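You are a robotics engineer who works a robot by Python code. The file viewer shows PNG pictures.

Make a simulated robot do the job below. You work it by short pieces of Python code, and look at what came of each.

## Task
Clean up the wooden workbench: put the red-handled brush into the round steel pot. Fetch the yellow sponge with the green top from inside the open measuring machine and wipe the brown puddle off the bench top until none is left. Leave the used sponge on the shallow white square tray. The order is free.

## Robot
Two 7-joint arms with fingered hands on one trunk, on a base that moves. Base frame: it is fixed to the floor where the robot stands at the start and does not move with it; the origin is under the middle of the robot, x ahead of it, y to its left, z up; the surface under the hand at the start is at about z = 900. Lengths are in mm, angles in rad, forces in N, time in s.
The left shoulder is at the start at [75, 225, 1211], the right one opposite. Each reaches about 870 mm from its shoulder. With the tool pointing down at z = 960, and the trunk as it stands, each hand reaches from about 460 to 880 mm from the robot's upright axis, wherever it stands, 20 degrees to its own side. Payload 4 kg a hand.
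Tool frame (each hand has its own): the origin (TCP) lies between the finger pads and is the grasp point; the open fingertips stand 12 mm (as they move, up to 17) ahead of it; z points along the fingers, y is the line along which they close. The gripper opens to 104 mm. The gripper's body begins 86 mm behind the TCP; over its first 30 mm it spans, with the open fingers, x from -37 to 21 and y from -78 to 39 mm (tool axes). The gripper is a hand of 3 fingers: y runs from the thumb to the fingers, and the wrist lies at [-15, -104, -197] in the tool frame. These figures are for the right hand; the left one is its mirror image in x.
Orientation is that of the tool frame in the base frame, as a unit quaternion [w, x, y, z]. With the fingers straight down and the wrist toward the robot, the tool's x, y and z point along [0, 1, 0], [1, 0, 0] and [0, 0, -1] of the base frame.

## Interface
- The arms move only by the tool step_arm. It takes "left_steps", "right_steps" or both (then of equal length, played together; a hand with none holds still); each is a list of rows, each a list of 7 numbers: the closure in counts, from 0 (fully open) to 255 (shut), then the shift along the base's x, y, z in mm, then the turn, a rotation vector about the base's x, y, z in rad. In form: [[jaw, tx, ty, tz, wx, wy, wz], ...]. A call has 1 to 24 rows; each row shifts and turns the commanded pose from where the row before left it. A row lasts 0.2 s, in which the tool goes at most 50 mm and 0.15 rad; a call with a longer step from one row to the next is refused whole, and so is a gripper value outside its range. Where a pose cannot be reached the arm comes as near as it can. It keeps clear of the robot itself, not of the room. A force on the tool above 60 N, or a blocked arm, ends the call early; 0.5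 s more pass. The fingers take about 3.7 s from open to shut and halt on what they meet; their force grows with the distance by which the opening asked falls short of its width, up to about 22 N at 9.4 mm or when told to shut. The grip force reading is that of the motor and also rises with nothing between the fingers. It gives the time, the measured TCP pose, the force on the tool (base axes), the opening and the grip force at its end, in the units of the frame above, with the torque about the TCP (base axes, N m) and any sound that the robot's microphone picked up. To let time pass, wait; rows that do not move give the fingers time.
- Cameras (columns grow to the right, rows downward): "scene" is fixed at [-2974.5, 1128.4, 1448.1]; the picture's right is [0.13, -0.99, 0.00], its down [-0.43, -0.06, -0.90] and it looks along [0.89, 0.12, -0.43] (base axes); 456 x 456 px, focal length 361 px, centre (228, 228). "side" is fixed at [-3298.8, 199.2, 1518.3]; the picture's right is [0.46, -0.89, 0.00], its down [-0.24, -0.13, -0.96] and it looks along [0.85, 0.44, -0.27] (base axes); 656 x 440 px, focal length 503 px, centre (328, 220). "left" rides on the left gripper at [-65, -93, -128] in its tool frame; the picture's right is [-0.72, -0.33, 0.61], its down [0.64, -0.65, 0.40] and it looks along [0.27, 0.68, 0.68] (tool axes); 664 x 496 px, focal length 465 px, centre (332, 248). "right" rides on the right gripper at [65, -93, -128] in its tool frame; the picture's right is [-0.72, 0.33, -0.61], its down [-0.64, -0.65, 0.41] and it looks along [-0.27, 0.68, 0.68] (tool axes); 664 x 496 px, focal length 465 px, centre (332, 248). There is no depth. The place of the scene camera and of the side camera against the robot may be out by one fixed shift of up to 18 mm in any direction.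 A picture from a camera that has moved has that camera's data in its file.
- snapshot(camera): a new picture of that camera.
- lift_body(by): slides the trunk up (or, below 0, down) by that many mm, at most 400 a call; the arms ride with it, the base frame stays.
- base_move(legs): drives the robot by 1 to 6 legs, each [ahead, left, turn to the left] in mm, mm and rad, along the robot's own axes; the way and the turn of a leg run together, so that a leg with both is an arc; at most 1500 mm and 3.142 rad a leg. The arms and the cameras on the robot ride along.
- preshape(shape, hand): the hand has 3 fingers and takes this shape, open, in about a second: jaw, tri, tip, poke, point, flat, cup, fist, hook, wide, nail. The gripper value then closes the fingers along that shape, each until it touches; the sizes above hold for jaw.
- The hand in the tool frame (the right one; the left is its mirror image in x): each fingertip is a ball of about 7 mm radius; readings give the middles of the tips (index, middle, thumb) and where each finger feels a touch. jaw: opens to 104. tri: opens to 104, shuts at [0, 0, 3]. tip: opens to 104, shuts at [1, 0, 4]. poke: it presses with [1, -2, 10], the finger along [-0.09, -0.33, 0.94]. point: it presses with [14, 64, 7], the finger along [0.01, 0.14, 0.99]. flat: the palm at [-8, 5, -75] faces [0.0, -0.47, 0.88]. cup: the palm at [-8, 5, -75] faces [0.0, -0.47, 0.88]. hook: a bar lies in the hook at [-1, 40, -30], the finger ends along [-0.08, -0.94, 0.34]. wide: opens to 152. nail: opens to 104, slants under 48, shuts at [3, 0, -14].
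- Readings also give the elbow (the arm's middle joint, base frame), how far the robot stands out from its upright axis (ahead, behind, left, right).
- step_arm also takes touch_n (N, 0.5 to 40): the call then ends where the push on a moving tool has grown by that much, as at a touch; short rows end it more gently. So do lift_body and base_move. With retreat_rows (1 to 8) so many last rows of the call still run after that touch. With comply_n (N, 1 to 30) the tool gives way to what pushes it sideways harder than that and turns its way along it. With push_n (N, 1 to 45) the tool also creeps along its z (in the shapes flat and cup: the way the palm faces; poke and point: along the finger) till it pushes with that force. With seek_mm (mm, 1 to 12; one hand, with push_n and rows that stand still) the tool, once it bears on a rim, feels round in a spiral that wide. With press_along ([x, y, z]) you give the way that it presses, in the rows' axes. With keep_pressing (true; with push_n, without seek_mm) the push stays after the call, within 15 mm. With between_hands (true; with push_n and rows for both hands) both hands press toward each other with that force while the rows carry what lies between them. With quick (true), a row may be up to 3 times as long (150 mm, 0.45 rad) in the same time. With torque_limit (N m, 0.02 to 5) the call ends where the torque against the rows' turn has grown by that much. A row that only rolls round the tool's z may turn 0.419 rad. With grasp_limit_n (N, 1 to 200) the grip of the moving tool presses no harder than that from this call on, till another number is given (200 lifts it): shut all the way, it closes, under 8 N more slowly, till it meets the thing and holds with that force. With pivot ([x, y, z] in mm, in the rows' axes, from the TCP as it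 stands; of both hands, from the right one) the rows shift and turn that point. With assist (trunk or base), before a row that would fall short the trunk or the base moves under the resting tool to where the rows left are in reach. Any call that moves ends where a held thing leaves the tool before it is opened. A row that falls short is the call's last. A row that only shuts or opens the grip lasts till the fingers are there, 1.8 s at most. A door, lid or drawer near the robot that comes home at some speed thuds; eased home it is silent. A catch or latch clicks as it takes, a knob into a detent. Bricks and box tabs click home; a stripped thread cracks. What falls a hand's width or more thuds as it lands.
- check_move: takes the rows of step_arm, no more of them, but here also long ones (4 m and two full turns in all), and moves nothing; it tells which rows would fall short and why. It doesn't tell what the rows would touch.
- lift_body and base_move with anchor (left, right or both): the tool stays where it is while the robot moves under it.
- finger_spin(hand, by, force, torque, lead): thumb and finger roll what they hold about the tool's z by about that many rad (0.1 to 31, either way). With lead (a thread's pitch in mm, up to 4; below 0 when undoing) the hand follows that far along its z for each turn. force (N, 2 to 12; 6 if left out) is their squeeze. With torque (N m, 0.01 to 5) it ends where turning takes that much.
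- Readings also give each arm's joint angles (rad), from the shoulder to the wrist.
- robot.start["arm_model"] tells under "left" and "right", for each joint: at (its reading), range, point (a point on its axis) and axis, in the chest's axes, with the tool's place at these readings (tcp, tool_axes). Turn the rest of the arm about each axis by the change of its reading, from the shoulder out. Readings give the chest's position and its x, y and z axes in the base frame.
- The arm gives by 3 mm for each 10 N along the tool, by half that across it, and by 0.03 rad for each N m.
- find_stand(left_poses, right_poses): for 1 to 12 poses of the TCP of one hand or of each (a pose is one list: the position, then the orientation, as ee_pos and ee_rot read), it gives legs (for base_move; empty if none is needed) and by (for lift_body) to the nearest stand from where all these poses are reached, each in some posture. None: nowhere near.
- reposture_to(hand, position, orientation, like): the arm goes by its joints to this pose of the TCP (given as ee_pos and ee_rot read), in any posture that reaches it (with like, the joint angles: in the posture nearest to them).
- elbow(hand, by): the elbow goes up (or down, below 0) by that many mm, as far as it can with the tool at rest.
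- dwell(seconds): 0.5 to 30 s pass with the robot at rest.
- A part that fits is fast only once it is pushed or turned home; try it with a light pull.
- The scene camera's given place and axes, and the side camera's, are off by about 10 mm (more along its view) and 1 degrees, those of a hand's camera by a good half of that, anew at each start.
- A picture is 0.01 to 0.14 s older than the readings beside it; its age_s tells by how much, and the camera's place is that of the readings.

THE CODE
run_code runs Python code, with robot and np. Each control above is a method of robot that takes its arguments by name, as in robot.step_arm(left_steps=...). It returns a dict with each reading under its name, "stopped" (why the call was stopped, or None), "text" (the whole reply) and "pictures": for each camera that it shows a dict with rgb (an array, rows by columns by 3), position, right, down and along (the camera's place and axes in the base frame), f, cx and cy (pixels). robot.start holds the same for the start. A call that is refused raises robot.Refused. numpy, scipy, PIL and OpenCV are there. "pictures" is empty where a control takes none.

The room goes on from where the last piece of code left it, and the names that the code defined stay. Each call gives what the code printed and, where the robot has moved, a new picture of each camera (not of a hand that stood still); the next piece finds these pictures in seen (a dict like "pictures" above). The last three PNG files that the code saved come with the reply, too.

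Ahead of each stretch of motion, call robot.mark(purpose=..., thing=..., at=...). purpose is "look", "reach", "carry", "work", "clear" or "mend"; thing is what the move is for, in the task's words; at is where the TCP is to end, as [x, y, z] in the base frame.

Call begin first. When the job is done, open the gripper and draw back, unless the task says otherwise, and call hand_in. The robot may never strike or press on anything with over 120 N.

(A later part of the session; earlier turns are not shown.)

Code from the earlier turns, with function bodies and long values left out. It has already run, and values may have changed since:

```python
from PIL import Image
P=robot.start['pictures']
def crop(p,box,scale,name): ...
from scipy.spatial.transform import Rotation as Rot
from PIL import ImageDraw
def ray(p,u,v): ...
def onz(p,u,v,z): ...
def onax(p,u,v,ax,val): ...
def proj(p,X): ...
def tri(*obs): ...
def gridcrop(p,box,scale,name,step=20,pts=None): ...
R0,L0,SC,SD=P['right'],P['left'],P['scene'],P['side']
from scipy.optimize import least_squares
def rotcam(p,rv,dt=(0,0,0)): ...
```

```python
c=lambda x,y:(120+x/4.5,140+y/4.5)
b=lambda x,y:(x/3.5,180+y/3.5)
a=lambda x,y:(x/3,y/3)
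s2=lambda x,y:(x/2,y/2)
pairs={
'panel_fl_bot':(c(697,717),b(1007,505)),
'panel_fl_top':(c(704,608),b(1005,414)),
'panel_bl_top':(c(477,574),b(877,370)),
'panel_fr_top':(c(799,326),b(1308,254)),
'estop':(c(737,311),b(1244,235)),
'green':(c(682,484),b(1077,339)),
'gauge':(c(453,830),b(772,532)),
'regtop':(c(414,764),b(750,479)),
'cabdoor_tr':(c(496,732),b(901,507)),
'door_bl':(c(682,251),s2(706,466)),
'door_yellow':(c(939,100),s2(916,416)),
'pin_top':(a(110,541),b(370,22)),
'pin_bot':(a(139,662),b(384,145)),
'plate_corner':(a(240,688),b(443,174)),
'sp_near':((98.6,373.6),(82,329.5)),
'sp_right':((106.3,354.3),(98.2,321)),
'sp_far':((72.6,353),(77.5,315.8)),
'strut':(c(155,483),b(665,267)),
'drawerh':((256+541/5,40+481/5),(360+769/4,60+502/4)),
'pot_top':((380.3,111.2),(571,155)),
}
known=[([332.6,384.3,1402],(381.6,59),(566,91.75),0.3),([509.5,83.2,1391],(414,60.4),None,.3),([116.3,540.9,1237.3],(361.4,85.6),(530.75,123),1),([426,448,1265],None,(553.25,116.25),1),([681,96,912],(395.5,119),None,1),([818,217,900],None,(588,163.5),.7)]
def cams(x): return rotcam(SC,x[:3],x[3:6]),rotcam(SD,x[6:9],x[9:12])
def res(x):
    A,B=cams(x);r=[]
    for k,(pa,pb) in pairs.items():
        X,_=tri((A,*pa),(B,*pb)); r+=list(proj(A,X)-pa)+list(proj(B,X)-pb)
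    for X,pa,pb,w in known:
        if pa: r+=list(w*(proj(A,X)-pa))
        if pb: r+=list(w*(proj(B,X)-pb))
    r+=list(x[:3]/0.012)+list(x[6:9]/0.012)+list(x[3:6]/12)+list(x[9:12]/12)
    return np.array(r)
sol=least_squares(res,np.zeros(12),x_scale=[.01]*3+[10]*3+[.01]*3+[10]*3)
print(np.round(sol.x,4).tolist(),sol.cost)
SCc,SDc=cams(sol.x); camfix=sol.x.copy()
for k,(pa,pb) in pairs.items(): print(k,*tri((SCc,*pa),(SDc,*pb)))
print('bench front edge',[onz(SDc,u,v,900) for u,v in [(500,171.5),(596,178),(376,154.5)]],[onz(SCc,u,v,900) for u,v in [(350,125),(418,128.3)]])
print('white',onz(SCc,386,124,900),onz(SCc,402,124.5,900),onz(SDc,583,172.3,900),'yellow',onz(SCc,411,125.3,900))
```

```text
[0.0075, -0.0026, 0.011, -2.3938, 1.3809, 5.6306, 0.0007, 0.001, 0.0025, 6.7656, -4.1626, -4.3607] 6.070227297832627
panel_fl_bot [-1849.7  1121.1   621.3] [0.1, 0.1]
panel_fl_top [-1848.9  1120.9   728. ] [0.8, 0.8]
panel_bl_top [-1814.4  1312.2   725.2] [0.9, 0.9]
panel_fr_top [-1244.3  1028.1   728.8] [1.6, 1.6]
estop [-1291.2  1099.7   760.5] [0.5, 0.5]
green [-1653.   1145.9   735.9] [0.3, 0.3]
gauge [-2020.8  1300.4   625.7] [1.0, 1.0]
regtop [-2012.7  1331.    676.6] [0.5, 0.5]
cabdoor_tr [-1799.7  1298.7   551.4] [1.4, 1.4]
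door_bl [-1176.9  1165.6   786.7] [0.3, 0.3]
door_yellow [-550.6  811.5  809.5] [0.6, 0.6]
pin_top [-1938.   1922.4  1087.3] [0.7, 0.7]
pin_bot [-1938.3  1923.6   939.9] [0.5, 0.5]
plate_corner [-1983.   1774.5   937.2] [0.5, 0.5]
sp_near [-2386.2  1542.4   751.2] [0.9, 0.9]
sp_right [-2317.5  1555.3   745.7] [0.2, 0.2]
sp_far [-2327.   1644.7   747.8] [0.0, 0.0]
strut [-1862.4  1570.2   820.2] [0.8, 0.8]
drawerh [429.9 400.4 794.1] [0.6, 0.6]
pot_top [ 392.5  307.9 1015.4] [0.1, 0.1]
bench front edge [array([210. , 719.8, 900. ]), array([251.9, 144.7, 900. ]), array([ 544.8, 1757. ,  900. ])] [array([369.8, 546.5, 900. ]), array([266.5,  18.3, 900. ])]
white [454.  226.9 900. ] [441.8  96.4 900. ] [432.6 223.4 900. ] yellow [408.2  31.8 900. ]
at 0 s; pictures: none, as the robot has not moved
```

```python
from scipy.spatial.transform import Slerp
from scipy.interpolate import PchipInterpolator
S=dict(robot.start)
def q2R(q): return Rot.from_quat([q[1],q[2],q[3],q[0]])
def R2q(R):
    q=R.as_quat(); return [float(q[3]),float(q[0]),float(q[1]),float(q[2])]
DOWN=Rot.from_matrix(np.array([[0,1,0],[1,0,0],[0,0,-1.]]).T)
def Rz(d): return Rot.from_euler('z',d,degrees=True)
def Ry(d): return Rot.from_euler('y',d,degrees=True)
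def Rx(d): return Rot.from_euler('x',d,degrees=True)
def pose(h): return np.array(S[h+'_ee_pos'],float),q2R(S[h+'_ee_rot'])
JAW={'left':0,'right':0}
def plan(h,wps,jaw=None,n=None,v=42,w=0.13,start=None,ease=True):
    p0,r0=start if start is not None else pose(h)
    ps=[p0];rs=[r0]
    for p,r in wps:
        ps.append(np.array(p,float)); rs.append(r if r is not None else rs[-1])
    t=[0]
    for i in range(1,len(ps)):
        t.append(t[-1]+max(np.linalg.norm(ps[i]-ps[i-1])/v,(rs[i]*rs[i-1].inv()).magnitude()/w,1e-3))
    T=t[-1]
    if n is None: n=max(1,int(np.ceil(T+(1.2 if ease else 0))))
    wts=np.ones(n)
    if ease and n>=3: wts[0]=wts[-1]=0.45
    s=np.concatenate([[0],np.cumsum(wts)])/wts.sum()*T; s=np.clip(s,0,T)
    pp=PchipInterpolator(t,np.array(ps))(s)
    rr=Slerp(t,Rot.concatenate(rs))(s)
    j=JAW[h] if jaw is None else jaw
    return [[float(j)]+[float(x) for x in pp[i+1]-pp[i]]+[float(x) for x in (rr[i+1]*rr[i].inv()).as_rotvec()] for i in range(n)]
def show(r,hs=('left',)):
    print('t',r.get('time_s'),'stopped:',r['stopped'],'base',r.get('robot x, y, heading'),'chest',r.get('chest position'),'out',r.get('stands out'))
    for h in hs:
        print(h,{k[len(h)+1:]:v for k,v in r.items() if k.startswith(h+'_')})
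    ex={k:v for k,v in r.items() if k not in robot.start and not k.startswith(('left_','right_'))}
    if ex: print(ex)
def upd(r,hs=('left',)):
    S.update(r); show(r,hs); return r
def go(left=None,right=None,**kw):
    if left is not None: kw['left_steps']=left; JAW['left']=left[-1][0]
    if right is not None: kw['right_steps']=right; JAW['right']=right[-1][0]
    r=robot.step_arm(**kw)
    return upd(r,[h for h,x in (('left',left),('right',right)) if x is not None])
# arm model
AM=robot.start['arm_model']
def fk(h,q):
    m=AM[h];R=np.eye(3);t=np.zeros(3);pts=[]
    for i in range(7):
        p=np.array(m['point'][i]);pts.append(R@p+t)
        Ri=Rot.from_rotvec(np.array(m['axis'][i])*(q[i]-m['at'][i])).as_matrix()
        t=t+R@(p-Ri@p);R=R@Ri
    return R@np.array(m['tcp'])+t,R@np.array(m['tool_axes']).T,np.array(pts)
Rg=Rz(-17)*DOWN
l=plan('left',[((650,0,1060),Rg)],jaw=110)
rr=plan('right',[((420,-300,1230),Rz(15)*DOWN)],n=len(l))
print(len(l),robot.check_move(left_steps=l,right_steps=rr)['text'])
def longrows(h,wps):
    p,r=pose(h);rows=[]
    for P_,R_ in wps:
        rows.append([JAW[h]]+list(map(float,np.array(P_)-p))+list(map(float,(R_*r.inv()).as_rotvec())));p,r=np.array(P_,float),R_
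    return rows
for yaw in (-17,0,20,40):
    Rp=Rz(yaw)*Rx(-62)*DOWN
    tip=np.array([395,310,905])+Rz(yaw).apply([0,35,0]); tcp=tip-180*Rp.apply([1,0,0])
    L=longrows('left',[((650,0,1060),Rg),((650,0,915),Rg),((630,50,1100),Rg),(tcp+[0,0,150],Rp),(tcp,Rp)])
    Rr=longrows('right',[((420,-300,1230),Rz(15)*DOWN)]*5)
    print(yaw,tcp,robot.check_move(left_steps=L,right_steps=Rr)['text'])
```

```text
15 every row is in reach
left fingertips at the last pose, as now bent (base frame): [[701.0, -24.0, 1058.0], [707.0, -8.0, 1057.0], [591.0, 16.0, 1059.0]]
right fingertips at the last pose, as now bent (base frame): [[473.0, -280.0, 1229.0], [478.0, -296.0, 1228.0], [361.0, -316.0, 1229.0]]
-17 [ 380.5  262.7 1063.9] every row is in reach
left fingertips at the last pose, as now bent (base frame): [[432.0, 240.0, 1069.0], [435.0, 246.0, 1054.0], [321.0, 277.0, 1064.0]]
right fingertips at the last pose, as now bent (base frame): [[473.0, -281.0, 1229.0], [478.0, -297.0, 1228.0], [361.0, -317.0, 1230.0]]
0 [ 395.   260.5 1063.9] every row is in reach
left fingertips at the last pose, as now bent (base frame): [[451.0, 254.0, 1069.0], [452.0, 262.0, 1054.0], [334.0, 258.0, 1064.0]]
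right fingertips at the last pose, as now bent (base frame): [[473.0, -281.0, 1229.0], [478.0, -297.0, 1228.0], [361.0, -317.0, 1230.0]]
20 [ 411.9  263.5 1063.9] every row is in reach
left fingertips at the last pose, as now bent (base frame): [[466.0, 278.0, 1069.0], [464.0, 285.0, 1054.0], [355.0, 241.0, 1064.0]]
right fingertips at the last pose, as now bent (base frame): [[473.0, -281.0, 1229.0], [478.0, -297.0, 1228.0], [361.0, -317.0, 1230.0]]
40 [ 426.8  272.1 1063.9] left hand would fall short: row 4, 5 (row 4: joint 1, 4 at its end (1 is at the shoulder); short by 53.0 mm and 0.227 rad; the last pose is in reach with the trunk moved by 50.0 mm; with assist the robot looks for a place from which the rows are in reach)
left fingertips at the last pose, as now bent (base frame): [[472.0, 305.0, 1069.0], [468.0, 311.0, 1054.0], [380.0, 232.0, 1064.0]]
right fingertips at the last pose, as now bent (base frame): [[473.0, -281.0, 1229.0], [478.0, -297.0, 1228.0], [361.0, -317.0, 1230.0]]
at 0 s; pictures: scene, side
```

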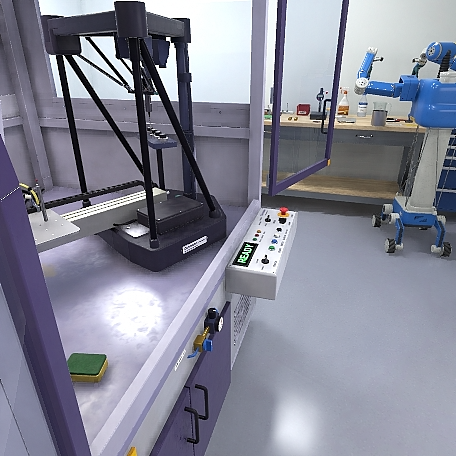

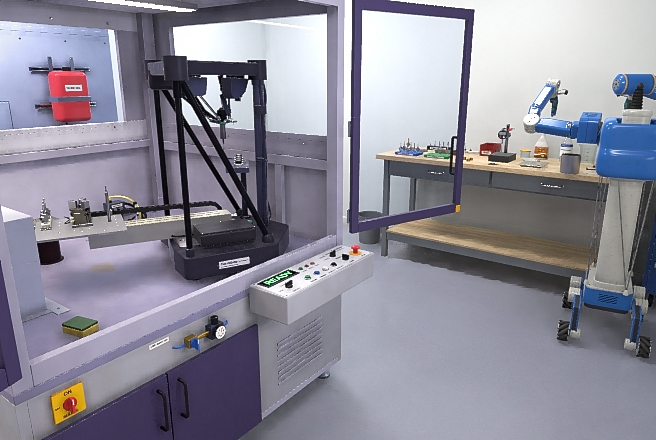

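```python
def handcam(h,p,R):
    sx=1 if h=='right' else -1
    p0,r0=np.array(robot.start[h+'_ee_pos']),q2R(robot.start[h+'_ee_rot']);c0=P[h]
    D=R*r0.inv();q=dict(c0)
    q['position']=np.array(p)+D.apply(np.array(c0['position'])-p0)
    for k in('right','down','along'): q[k]=D.apply(c0[k])
    return q
hc=handcam('left',(455,325,1250),Rg)
print([proj(hc,X) for X in [(395,310,1018),(335,310,1018),(395,250,1018),(445,160,900),(445,100,900)]])
robot.mark(purpose='reach',thing='red-handled brush',at=[650,0,915])
rr=plan('right',[((500,-160,1245),Rz(8)*DOWN)])
l=plan('left',[((455,325,1250),Rg)],jaw=60,n=len(rr))
r=go(l,rr)
```

```text
[array([637. , 478.8]), array([754.7, 573.3]), array([700.6, 401.1]), array([714.3, 301.6]), array([760.9, 243.9])]
t 2.8 stopped: None base [1.7, 1.5, 0.002] chest [2.8, 1.2, 1208.9] out [576.0, 306.0, 603.0, 532.0]
left {'ee_pos': [454.5, 324.2, 1251.8], 'ee_rot': [0.001, 0.803, 0.596, -0.001], 'wrist_force': [-0.4, 0.1, 0.7], 'wrist_torque': [-0.01, 0.02, 0.02], 'gripper_width': 79.1, 'finger_force': 0.1, 'shape': 'jaw', 'fingertips': [[-6.1, 46.3, 4.1], [10.2, 47.1, 4.0], [-0.3, -46.6, 2.5]], 'joint angles': [0.552, 1.829, 0.065, 2.023, 1.885, -1.354, 0.356], 'elbow': [110.9, 528.2, 1312.1]}
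right {'ee_pos': [497.2, -159.3, 1246.8], 'ee_rot': [-0.002, 0.658, 0.753, 0.002], 'wrist_force': [0.2, -0.6, -0.2], 'wrist_torque': [0.02, 0.01, -0.02], 'gripper_width': 103.9, 'finger_force': 0.1, 'shape': 'jaw', 'fingertips': [[5.9, 57.8, 3.1], [-11.2, 59.4, 4.7], [0.0, -59.1, 2.0]], 'joint angles': [1.543, 1.318, -0.812, 2.089, -1.621, 1.592, -2.131], 'elbow': [278.5, -462.2, 1322.5]}
{"left joints allow a turn about the tool's z of": [1.745, -2.967], "right joints allow a turn about the tool's z of": [5.585, -0.698]}
at 3 s; pictures: scene, right, left, side
```

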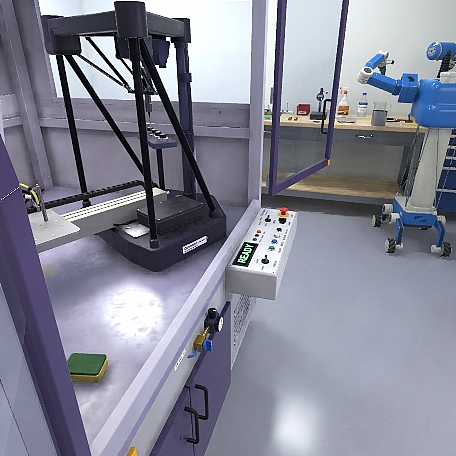

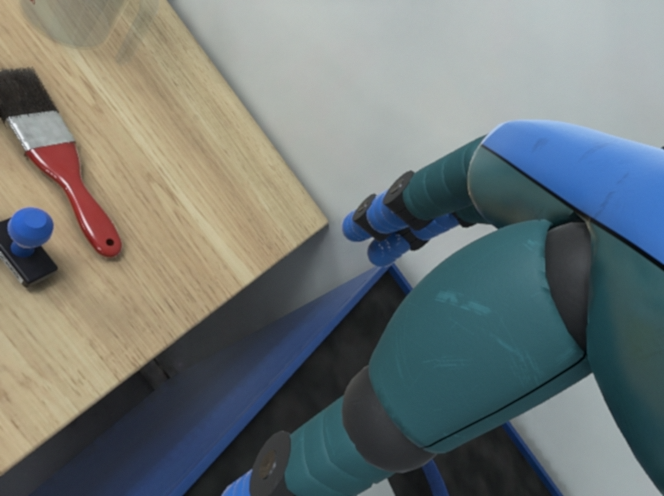

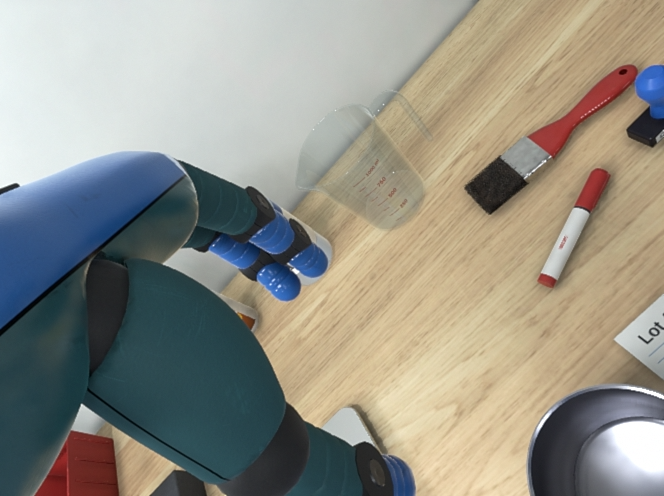

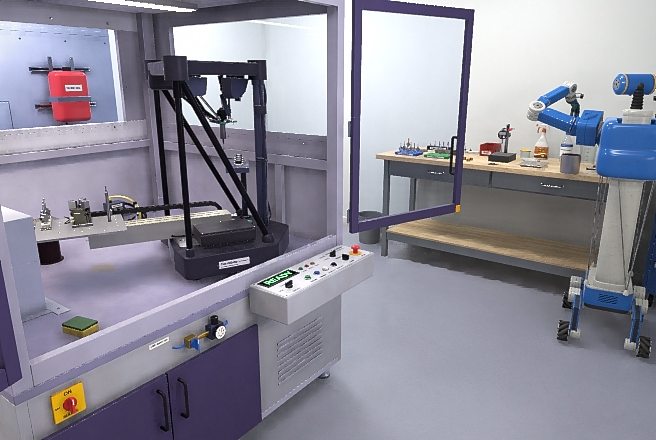

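```python
R1,L1=seen['right'],seen['left']
HP={'R0':('right',R0,np.array(robot.start['right_ee_pos']),q2R(robot.start['right_ee_rot'])),
    'L0':('left',L0,np.array(robot.start['left_ee_pos']),q2R(robot.start['left_ee_rot'])),
    'R1':('right',R1,*pose('right')),'L1':('left',L1,*pose('left'))}
gridcrop(R1,(0,40,200,300),5,'a.png',20)
gridcrop(L1,(420,40,664,300),5,'b.png',20)
gridcrop(L1,(500,280,664,496),5,'c.png',20)
```

```text
at 3 s; pictures: a.png, b.png, c.png
```

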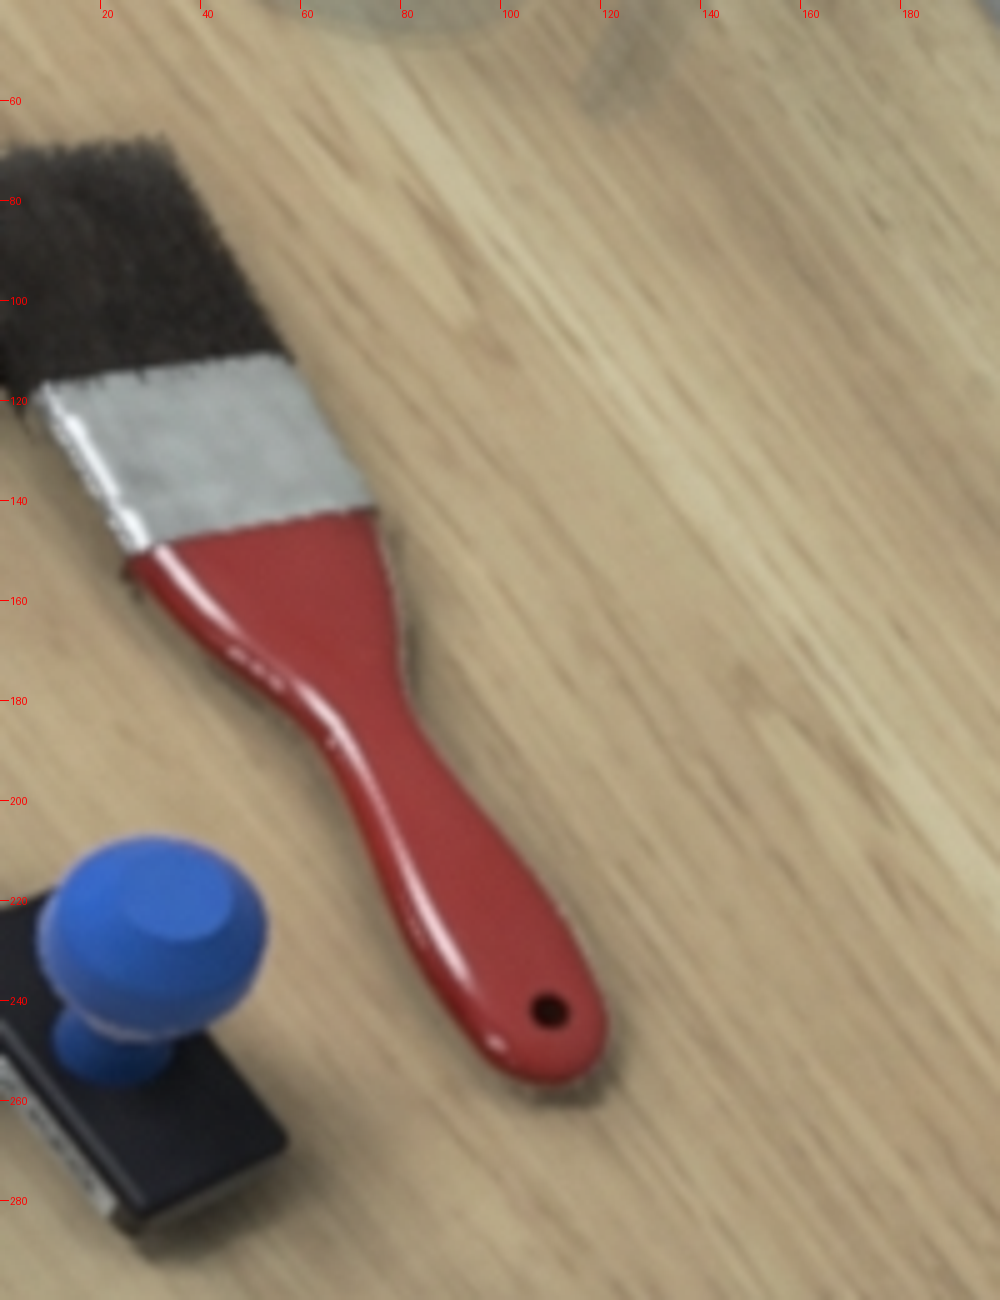

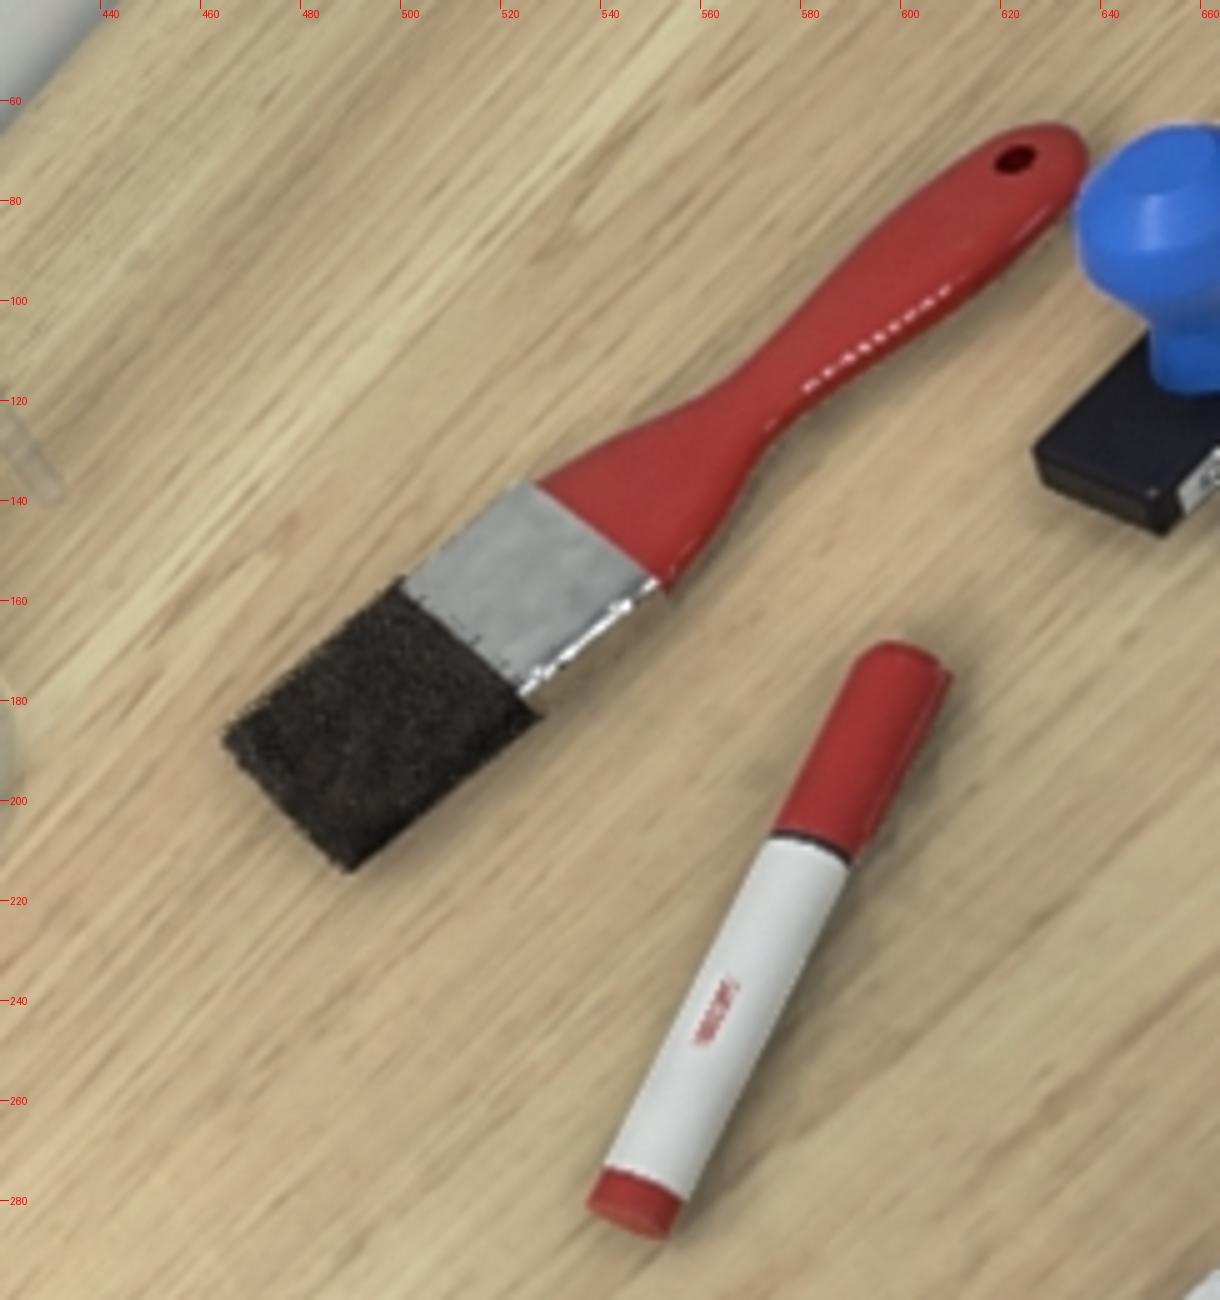

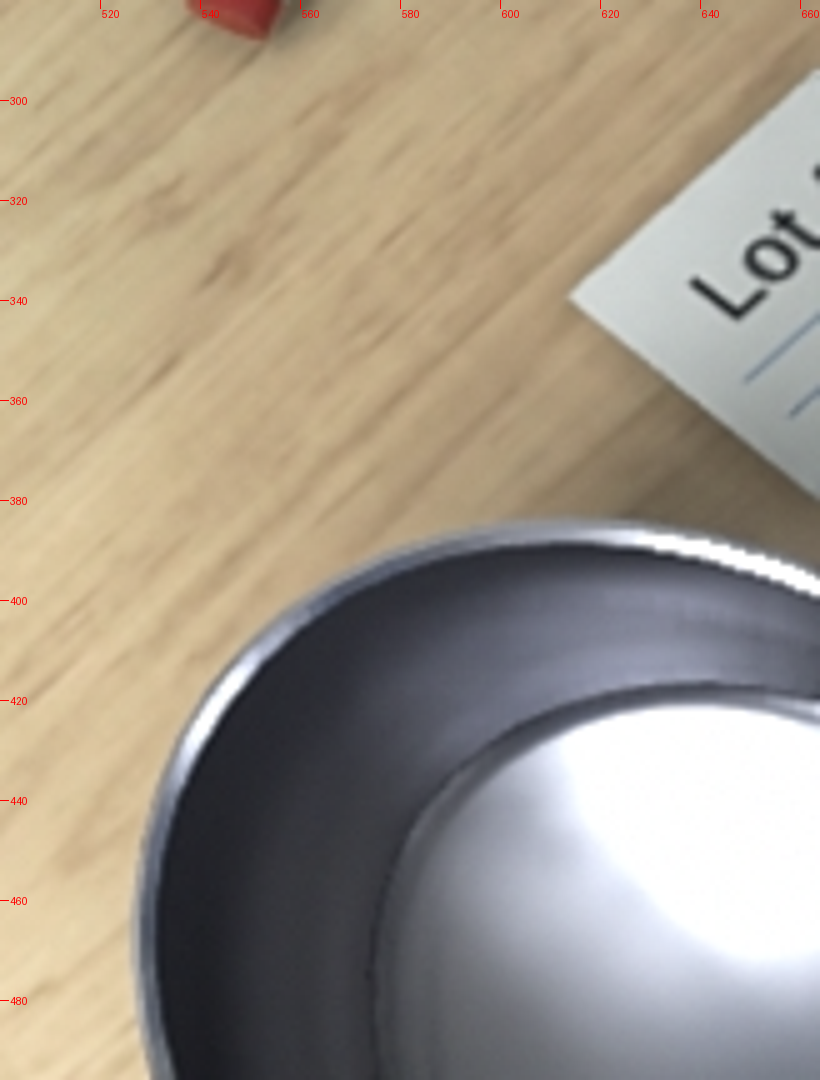

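```python
import cv2
HC={'left':np.zeros(6),'right':np.zeros(6)}
def fixcam(name,hc=None):
    h,p,pos,R=HP[name]; x=(hc or HC)[h]
    q=rotcam(p,R.apply(x[:3]),R.apply(x[3:])); return q
def ortho(p,x0,x1,y0,y1,z,s=1.0):
    # image: up = +x, left = +y
    xs=x1-(np.arange(int((x1-x0)*s))+.5)/s; ys=y1-(np.arange(int((y1-y0)*s))+.5)/s
    X,Y=np.meshgrid(xs,ys,indexing='ij'); W=np.stack([X,Y,np.full_like(X,z)],-1)-np.array(p['position'])
    Z=W@np.array(p['along']);U=p['cx']+p['f']*(W@np.array(p['right']))/Z;V=p['cy']+p['f']*(W@np.array(p['down']))/Z
    U[Z<=0]=-10
    return cv2.remap(p['rgb'],(U-.5).astype('f4'),(V-.5).astype('f4'),cv2.INTER_CUBIC)
obs={
'hole':{'R0':(160.2,435.5),'R1':(110,242.2),'L1':(623,71.8)},
'fer_far':{'R0':(104.6,326.8),'R1':(74.6,141.8),'L1':(527.3,136.6)},
'fer_near':{'R0':(58,356.6),'R1':(26,151.5),'L1':(553,157.5)},
'bri_far':{'R0':(45.5,249.5),'R1':(32.5,67.6),'L1':(464.6,187.6),'L0':(620.5,78)},
'stamp_top':{'R0':(98,478.5),'R1':(35.4,219.6),'L1':(652.5,72.5)},
'stamp_c':{'R0':(64.5,445),'L1':(626.5,130)},
'bcorner':{'R0':(356.5,319),'R1':(329,222.5)},
}
def matchwood(n1,n2,box,z=900,win=28,sr=16,thr=.75):
    A,B=fixcam(n1),fixcam(n2);out=[]
    ia,ib=ortho(A,*box,z),ortho(B,*box,z)
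    def prep(im):
        f=im.astype('f4');m=(f[...,0]>f[...,2]+18)&(f[...,1]>f[...,2]+8)&(f[...,1]>95)
        g=f.mean(-1);return cv2.GaussianBlur(g,(0,0),1.2)-cv2.GaussianBlur(g,(0,0),5),m
    ga,ma=prep(ia);gb,mb=prep(ib)
    for i in range(win+sr,ga.shape[0]-win-sr,30):
        for j in range(win+sr,ga.shape[1]-win-sr,30):
            if ma[i-win-5:i+win+5,j-win-5:j+win+5].mean()<.995 or mb[i-win-8:i+win+8,j-win-8:j+win+8].mean()<.995: continue
            m=cv2.matchTemplate(gb[i-win-sr:i+win+sr,j-win-sr:j+win+sr],ga[i-win:i+win,j-win:j+win],cv2.TM_CCOEFF_NORMED)
            k,l_=np.unravel_index(m.argmax(),m.shape)
            if m[k,l_]<thr or k in(0,2*sr) or l_ in(0,2*sr): continue
            dk=(m[k-1,l_]-m[k+1,l_])/(2*(m[k-1,l_]-2*m[k,l_]+m[k+1,l_]));dl=(m[k,l_-1]-m[k,l_+1])/(2*(m[k,l_-1]-2*m[k,l_]+m[k,l_+1]))
            Xa=[box[1]-i,box[3]-j,z];Xb=[box[1]-(i+k-sr+dk),box[3]-(j+l_-sr+dl),z]
            out.append({n1:tuple(proj(A,Xa)),n2:tuple(proj(B,Xb))})
    return out
wood=[]
import itertools
for n1,n2 in itertools.combinations(HP,2):
    m=matchwood(n1,n2,(350,1050,-220,700));print(n1,n2,len(m));wood+=m
def resh(x):
    hc={'left':x[:6],'right':x[6:12]};C={n:fixcam(n,hc) for n in HP};r=[]
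    for o in obs.values():
        X,_=tri(*[(C[n],*uv) for n,uv in o.items()])
        for n,uv in o.items(): r+=list(proj(C[n],X)-uv)
    for o in wood:
        (n1,a1),(n2,a2)=o.items(); r+=list(.5*(onz(C[n1],*a1,x[12])-onz(C[n2],*a2,x[12]))[:2])
    r+=list(x[:3]/.007)+list(x[3:6]/4)+list(x[6:9]/.007)+list(x[9:12]/4)+[(x[12]-900)/6]
    return np.array(r)
sol=least_squares(resh,np.r_[np.zeros(12),900],x_scale=[.01]*3+[5]*3+[.01]*3+[5]*3+[5],loss='soft_l1')
print(np.round(sol.x,4).tolist(),sol.cost,len(sol.fun))
HC={'left':sol.x[:6],'right':sol.x[6:12]}
for k,o in obs.items(): print(k,*tri(*[(fixcam(n),*uv) for n,uv in o.items()]))
def circ(pts):
    pts=np.array(pts)[:,:2];A=np.c_[2*pts,np.ones(len(pts))];s=np.linalg.lstsq(A,(pts**2).sum(1),rcond=None)[0];r=np.sqrt(s[2]+s[0]**2+s[1]**2)
    return s[:2],round(r,1),round(np.std(np.linalg.norm(pts-s[:2],axis=1)),2)
for z in (1005,1015,1025,1035):
    print(z,circ([onz(fixcam('L1'),500+u/5,280+v/5,z) for u,v in [(150,1075),(130,930),(165,745),(260,625),(400,545),(560,518),(700,533),(815,570)]]+[onz(fixcam('L0'),400+u/2.5,v/2.5,z) for u,v in [(659,770),(633,820),(623,880),(632,935),(659,995)]]))
print('floor',circ([onz(fixcam('L1'),500+u/5,280+v/5,905) for u,v in [(378,1075),(369,970),(400,840),(480,755),(600,695),(710,681),(815,690)]]))
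print('stamp knob',onz(fixcam('R0'),90,483,950),onz(fixcam('R0'),113,470,950))
print('handle',[onz(fixcam('R0'),u/4,220+v/4,907) for u,v in [(660,912),(640,765),(520,840),(490,625),(420,680)]])
# fingertip check
p,R=pose('left');gridcrop(fixcam('L1'),(200,180,440,496),4,'a.png',20,[p+R.apply(t) for t in S['left_fingertips']])
```

```text
R0 L0 5
R0 R1 64
R0 L1 50
L0 R1 3
L0 L1 73
R1 L1 51
[-0.0017, -0.0022, -0.0025, -7.6048, -9.2343, -4.2177, 0.001, -0.009, -0.007, -4.3524, -9.5234, 3.6611, 899.7878] 20.41921839303184 545
hole [633.7 -40.4 914.3] [0.2, 0.1, 0.1]
fer_far [686.1  64.6 913.8] [0.6, 1.1, 1.6]
fer_near [641.3  77.8 910.7] [0.8, 0.4, 1.2]
bri_far [713.6 153.7 914.1] [0.3, 0.8, 0.6, 0.2]
stamp_top [568.4  -1.9 976.8] [0.3, 0.2, 0.3]
stamp_c [586.2  26.  916.4] [0.2, 0.2]
bcorner [ 920.5 -203.7  897.5] [0.7, 0.7]
1005 (array([392.2, 304.7]), np.float64(59.6), np.float64(0.93))
1015 (array([389.3, 304.9]), np.float64(59.5), np.float64(0.41))
1025 (array([386.3, 305.2]), np.float64(59.4), np.float64(0.34))
1035 (array([383.3, 305.6]), np.float64(59.3), np.float64(0.81))
floor (array([384.6, 305. ]), np.float64(58.8), np.float64(0.37))
stamp knob [567.3  -4.  950. ] [582.8 -13.4 950. ]
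handle [array([628.9, -52.7, 907. ]), array([653.8, -28.7, 907. ]), array([625.2, -14.7, 907. ]), array([660.8,  21.2, 907. ]), array([641.9,  26.3, 907. ])]
at 3 s; pictures: a.png
```

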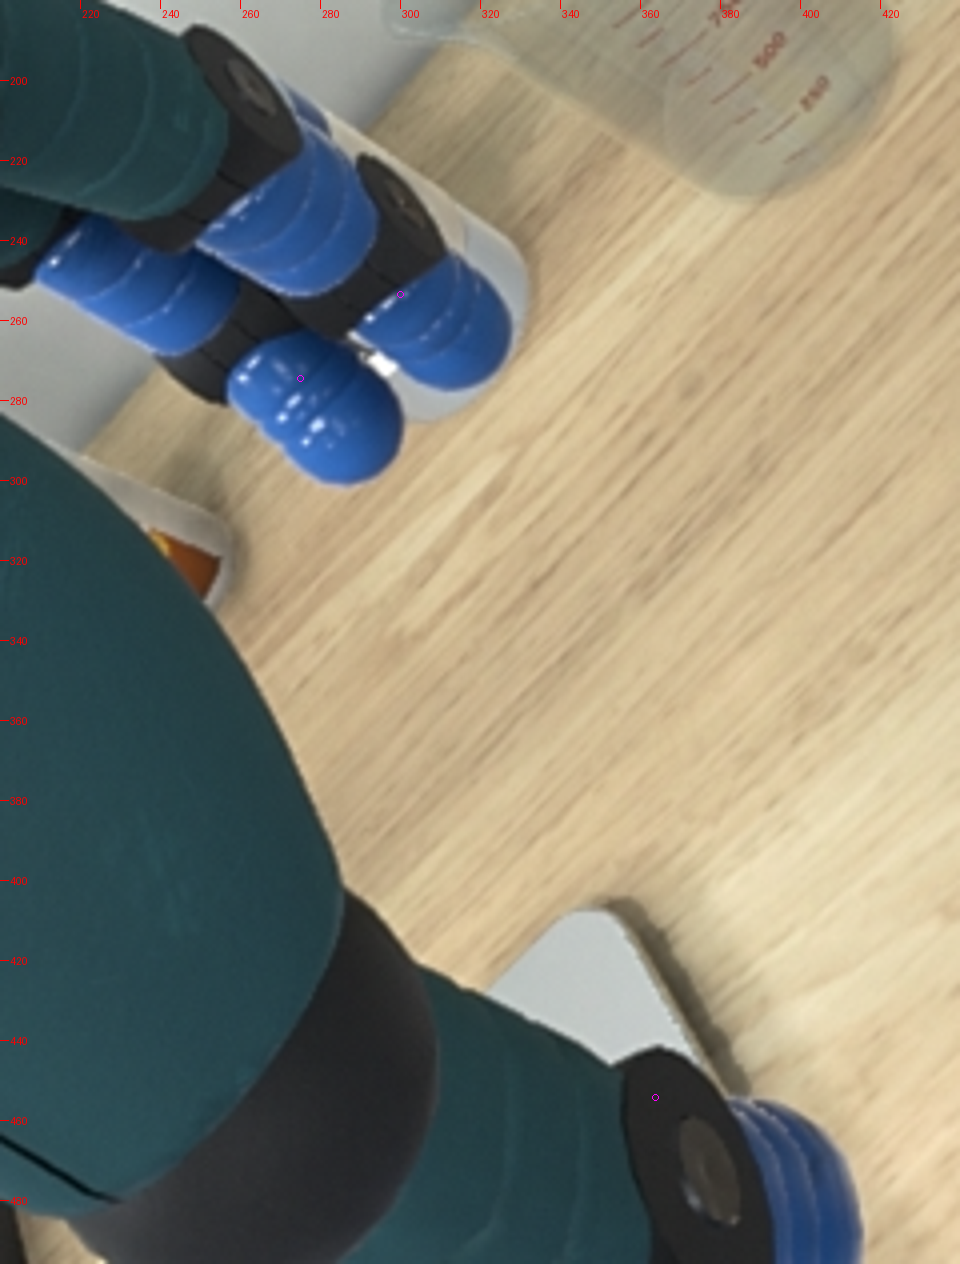

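```python
tips=[('L1',[-6.1,46.3,4.1],(313,262.5)),('L1',[10.2,47.1,4.0],(285.75,286)),
      ('L0',[-5.9,58.7,2.9],(305,244.5)),('L0',[11.1,58.6,5.0],(279.5,268.5)),
      ('R0',[5.9,57.8,3.1],(356.5,227)),('R0',[-11.2,59.4,4.7],(381.5,252.5))]
for n,t,uv in tips: print(n,proj(HP[n][1],HP[n][2]+HP[n][3].apply(t)),uv)
def fit_hand():
    global HC,PC
    names=list(HP)
    def getC(x):
        hc={'left':x[:6],'right':x[6:12]}
        return {n:rotcam(fixcam(n,hc),x[13+6*i:16+6*i],x[16+6*i:19+6*i]) for i,n in enumerate(names)},hc
    def f(x):
        C,hc=getC(x);r=[]
        for o in obs.values():
            X,_=tri(*[(C[n],*uv) for n,uv in o.items()])
            for n,uv in o.items(): r+=list(proj(C[n],X)-uv)
        for o in wood:
            (n1,a1),(n2,a2)=o.items(); r+=list(.4*(onz(C[n1],*a1,x[12])-onz(C[n2],*a2,x[12]))[:2])
        for n,t,uv in tips: r+=list(proj(fixcam(n,hc),HP[n][2]+HP[n][3].apply(t))-uv)
        r+=list(x[:3]/.007)+list(x[3:6]/4)+list(x[6:9]/.007)+list(x[9:12]/4)+[(x[12]-900)/4]
        for i in range(len(names)): r+=list(x[13+6*i:16+6*i]/.002)+list(x[16+6*i:19+6*i]/1.)
        return np.array(r)
    sol=least_squares(f,np.r_[np.zeros(12),900,np.zeros(6*len(names))],x_scale=[.01]*3+[5]*3+[.01]*3+[5]*3+[5]+([.002]*3+[1]*3)*len(names),max_nfev=12)
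    PC,HC=getC(sol.x);print(np.round(sol.x[:13],4).tolist(),sol.cost)
    for k,o in obs.items(): print(k,*tri(*[(PC[n],*uv) for n,uv in o.items()]))
fit_hand()
for z in (1015,1020,1025):
    print(z,circ([onz(PC['L1'],500+u/5,280+v/5,z) for u,v in [(150,1075),(130,930),(165,745),(260,625),(400,545),(560,518),(700,533),(815,570)]]+[onz(PC['L0'],400+u/2.5,v/2.5,z) for u,v in [(659,770),(633,820),(623,880),(632,935),(659,995)]]))
print('floor',circ([onz(PC['L1'],500+u/5,280+v/5,905) for u,v in [(378,1075),(369,970),(400,840),(480,755),(600,695),(710,681),(815,690)]]))
print('handle',[onz(PC['R0'],u/4,220+v/4,908) for u,v in [(660,912),(640,765),(520,840),(490,625),(420,680)]])
def orthogrid(p,box,z,s,name,step=50,pts=None):
    im=Image.fromarray(ortho(p,*box,z,s));d=ImageDraw.Draw(im);x0,x1,y0,y1=box
    for x in range((x0//step+1)*step,x1,step):
        for y in range((y0//step+1)*step,y1,step):
            u,v=(y1-y)*s,(x1-x)*s;d.line([(u-3,v),(u+3,v)],fill=(0,0,255));d.line([(u,v-3),(u,v+3)],fill=(0,0,255))
            d.text((u-8,0),str(y),fill=(255,0,0))
        d.text((0,v-5),str(x),fill=(255,0,0))
    for X in (pts if pts is not None else []):
        u,v=(y1-X[1])*s,(x1-X[0])*s;d.ellipse([u-3,v-3,u+3,v+3],outline=(255,0,255))
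    im.save(name)
orthogrid(PC['R0'],(530,760,-100,200),908,4,'a.png',20)
```

```text
L1 [311.7 252.6] (313, 262.5)
L1 [285.  274.7] (285.75, 286)
L0 [307.1 226.9] (305, 244.5)
L0 [284.2 253. ] (279.5, 268.5)
R0 [354.8 231. ] (356.5, 227)
R0 [379.6 254.3] (381.5, 252.5)
[-0.0018, -0.0009, 0.0013, -5.0805, 1.0906, -4.1536, 0.0023, -0.0094, -0.0041, -0.5727, 0.8864, 3.076, 902.3919] 48.62733950921607
hole [641.9 -37.1 916.8] [0.2, 0.1, 0.1]
fer_far [694.1  67.1 916.6] [0.7, 1.0, 1.6]
fer_near [649.5  80.4 913.5] [0.9, 0.4, 1.2]
bri_far [721.6 155.5 917.1] [0.2, 0.6, 0.5, 0.2]
stamp_top [577.    1.4 979.3] [0.2, 0.1, 0.1]
stamp_c [594.7  29.1 919.2] [0.1, 0.1]
bcorner [ 926.5 -200.3  900. ] [0.8, 0.8]
1015 (array([399.8, 306.5]), np.float64(59.8), np.float64(0.35))
1020 (array([398.3, 306.6]), np.float64(59.8), np.float64(0.27))
1025 (array([396.8, 306.8]), np.float64(59.7), np.float64(0.42))
floor (array([395.4, 306.7]), np.float64(58.9), np.float64(0.37))
handle [array([637.5, -49.8, 908. ]), array([662.4, -25.9, 908. ]), array([634. , -11.8, 908. ]), array([669.5,  23.9, 908. ]), array([650.7,  29.1, 908. ])]
at 3 s; pictures: a.png
```

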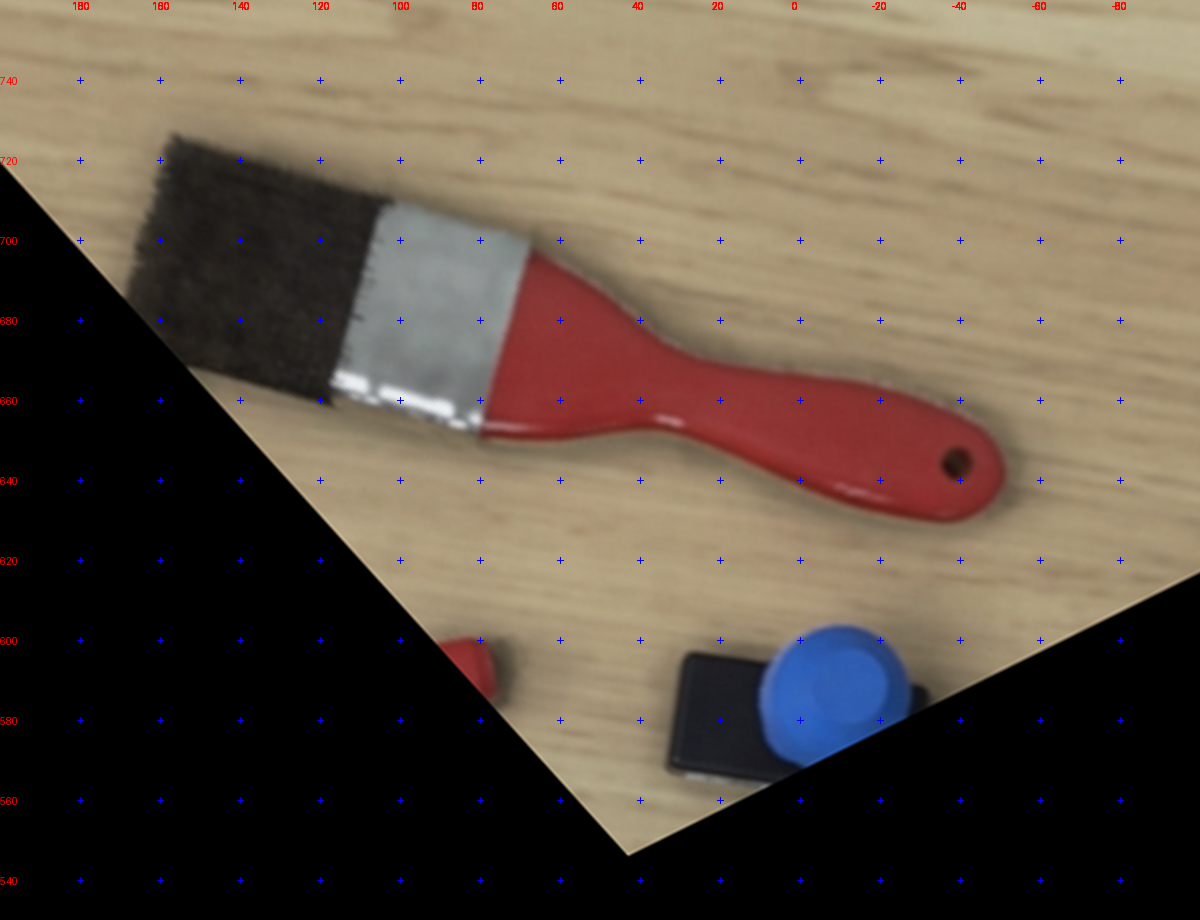

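```python
Rg=Rz(-15)*DOWN
robot.mark(purpose='reach',thing='red-handled brush',at=[653,5,914])
l=plan('left',[((590,110,1150),Rg),((653,5,1010),Rg)],jaw=131)
rr=plan('right',[((420,-300,1230),Rz(15)*DOWN)],n=6)
rr+=[[0]*7]*(len(l)-len(rr))
r=go(l,rr)
```

```text
t 6.3 stopped: None base [1.7, 1.5, 0.002] chest [2.9, -1.1, 1208.8] out [720.0, 306.0, 392.0, 596.0]
left {'ee_pos': [649.6, 5.3, 1013.0], 'ee_rot': [0.0, 0.795, 0.607, 0.002], 'wrist_force': [-0.6, -0.8, 0.1], 'wrist_torque': [0.01, -0.01, -0.01], 'gripper_width': 50.3, 'finger_force': 0.0, 'shape': 'jaw', 'fingertips': [[-6.6, 32.0, 3.6], [11.0, 32.0, 3.8], [-0.4, -32.6, 2.3]], 'joint angles': [1.229, 0.621, -0.991, 1.583, 0.86, -1.321, 0.88], 'elbow': [391.7, 320.2, 1161.0]}
right {'ee_pos': [419.5, -301.4, 1230.5], 'ee_rot': [0.003, 0.608, 0.794, 0.001], 'wrist_force': [0.0, -0.3, 0.4], 'wrist_torque': [0.02, -0.03, -0.03], 'gripper_width': 103.9, 'finger_force': 0.0, 'shape': 'jaw', 'fingertips': [[5.9, 57.8, 3.1], [-11.2, 59.4, 4.7], [0.0, -59.1, 2.0]], 'joint angles': [1.213, 2.059, -0.679, 2.246, -1.175, 1.162, -2.712], 'elbow': [59.4, -512.1, 1351.1]}
{"left joints allow a turn about the tool's z of": [1.745, -1.92], "right joints allow a turn about the tool's z of": [5.76, -0.175]}
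at 6 s; pictures: scene, right, left, side
```

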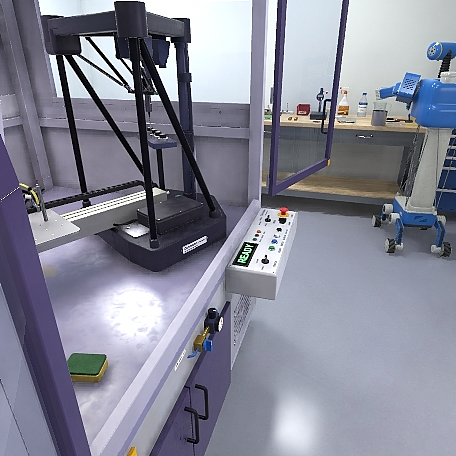

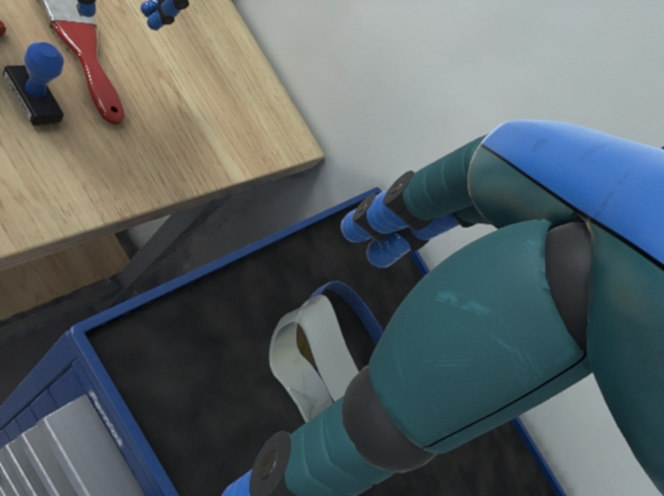

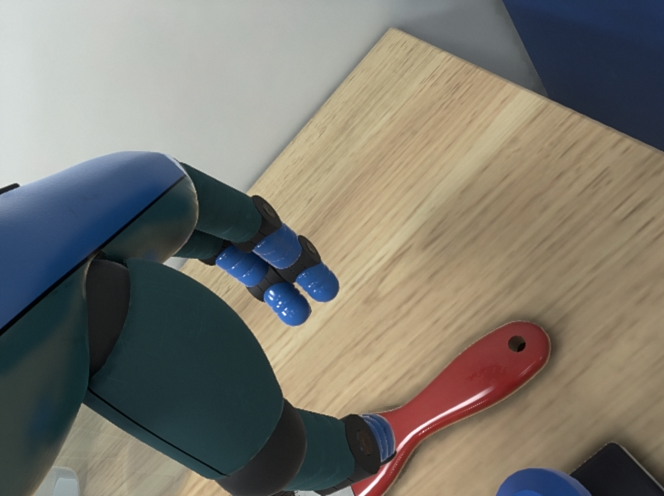

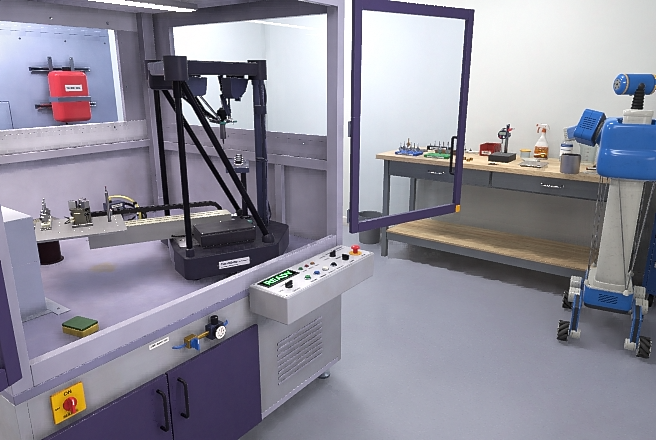

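```python
HP['L2']=('left',seen['left'],*pose('left'));HP['R2']=('right',seen['right'],*pose('right'))
for n in ('L0','L1','L2'):
    h,p,pos,R=HP[n];print(n,R.inv().apply(np.array(p['position'])-pos),np.round(R.inv().apply(p['along']),4).tolist())
sn=robot.snapshot(camera='left');print(sn['text'][:600])
obs['hole'].update(L2=(516.7,344),R2=(114.3,109.8));obs['bcorner'].update(L2=(391.5,27),R2=(325,157));obs['stamp_top'].update(R2=(43,49))
print(onz(fixcam('L2'),516.7,344,916))
for n2 in ('R0','R1','L1'):
    m=matchwood('L2',n2,(550,1000,-220,200));print(n2,len(m));wood+=m
tips+=[('L2',[-6.6,32,3.6],(324,287)),('L2',[11,32,3.8],(295,310.5))]
fit_hand()
# thumb outline in tool frame
h,p,pos,R=HP['L2'];cam=fixcam('L2')
for uv in [(362,414),(355,484),(295,408),(285,492),(225,480),(150,440),(90,395),(200,285),(260,350)]:
    o,d=ray(cam,*uv);o=R.inv().apply(o-pos);d=R.inv().apply(d);print(uv,o+d*(-o[0]/d[0]))
orthogrid(PC['L2'],(560,740,-100,100),912,5,'a.png',20)
```

```text
L0 [ -64.4  -93.7 -128.2] [0.2707, 0.6826, 0.6788]
L1 [ -67.6  -93.2 -127.8] [0.2678, 0.6847, 0.6778]
L2 [ -64.5  -90.5 -127.6] [0.2685, 0.6845, 0.6778]
taken
[644.9 -38.5 916. ]
R0 26
R1 28
L1 16
[-0.0049, 0.0003, 0.0002, -6.6522, -1.7031, -5.2324, -0.0012, -0.0132, -0.0027, 0.7268, -0.987, 2.5337, 903.1325] 66.07503206476405
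hole [642.3 -38.6 917.2] [0.6, 0.5, 0.3, 0.2, 1.3]
fer_far [694.1  66.1 917.3] [0.7, 1.0, 1.7]
fer_near [649.5  79.4 914.2] [1.0, 0.4, 1.3]
bri_far [721.8 154.6 917.6] [0.1, 0.7, 0.5, 0.2]
stamp_top [575.7   1.1 981. ] [0.6, 0.8, 0.3, 1.5]
stamp_c [594.4  28.1 920.1] [0.0, 0.0]
bcorner [ 929.6 -203.2  900.8] [1.5, 0.1, 1.0, 1.2]
(362, 414) [  0.  -23.5   2.9]
(355, 484) [  0.  -48.6 -16.5]
(295, 408) [  0.  -28.4 -33.1]
(285, 492) [  0.  -52.4 -46. ]
(225, 480) [  0.  -50.9 -63.3]
(150, 440) [  0.  -44.5 -80.2]
(90, 395) [  0.  -37.5 -92.2]
(200, 285) [  0.    6.7 -60.5]
(260, 350) [  0.  -10.8 -41.4]
at 6 s; pictures: a.png
```

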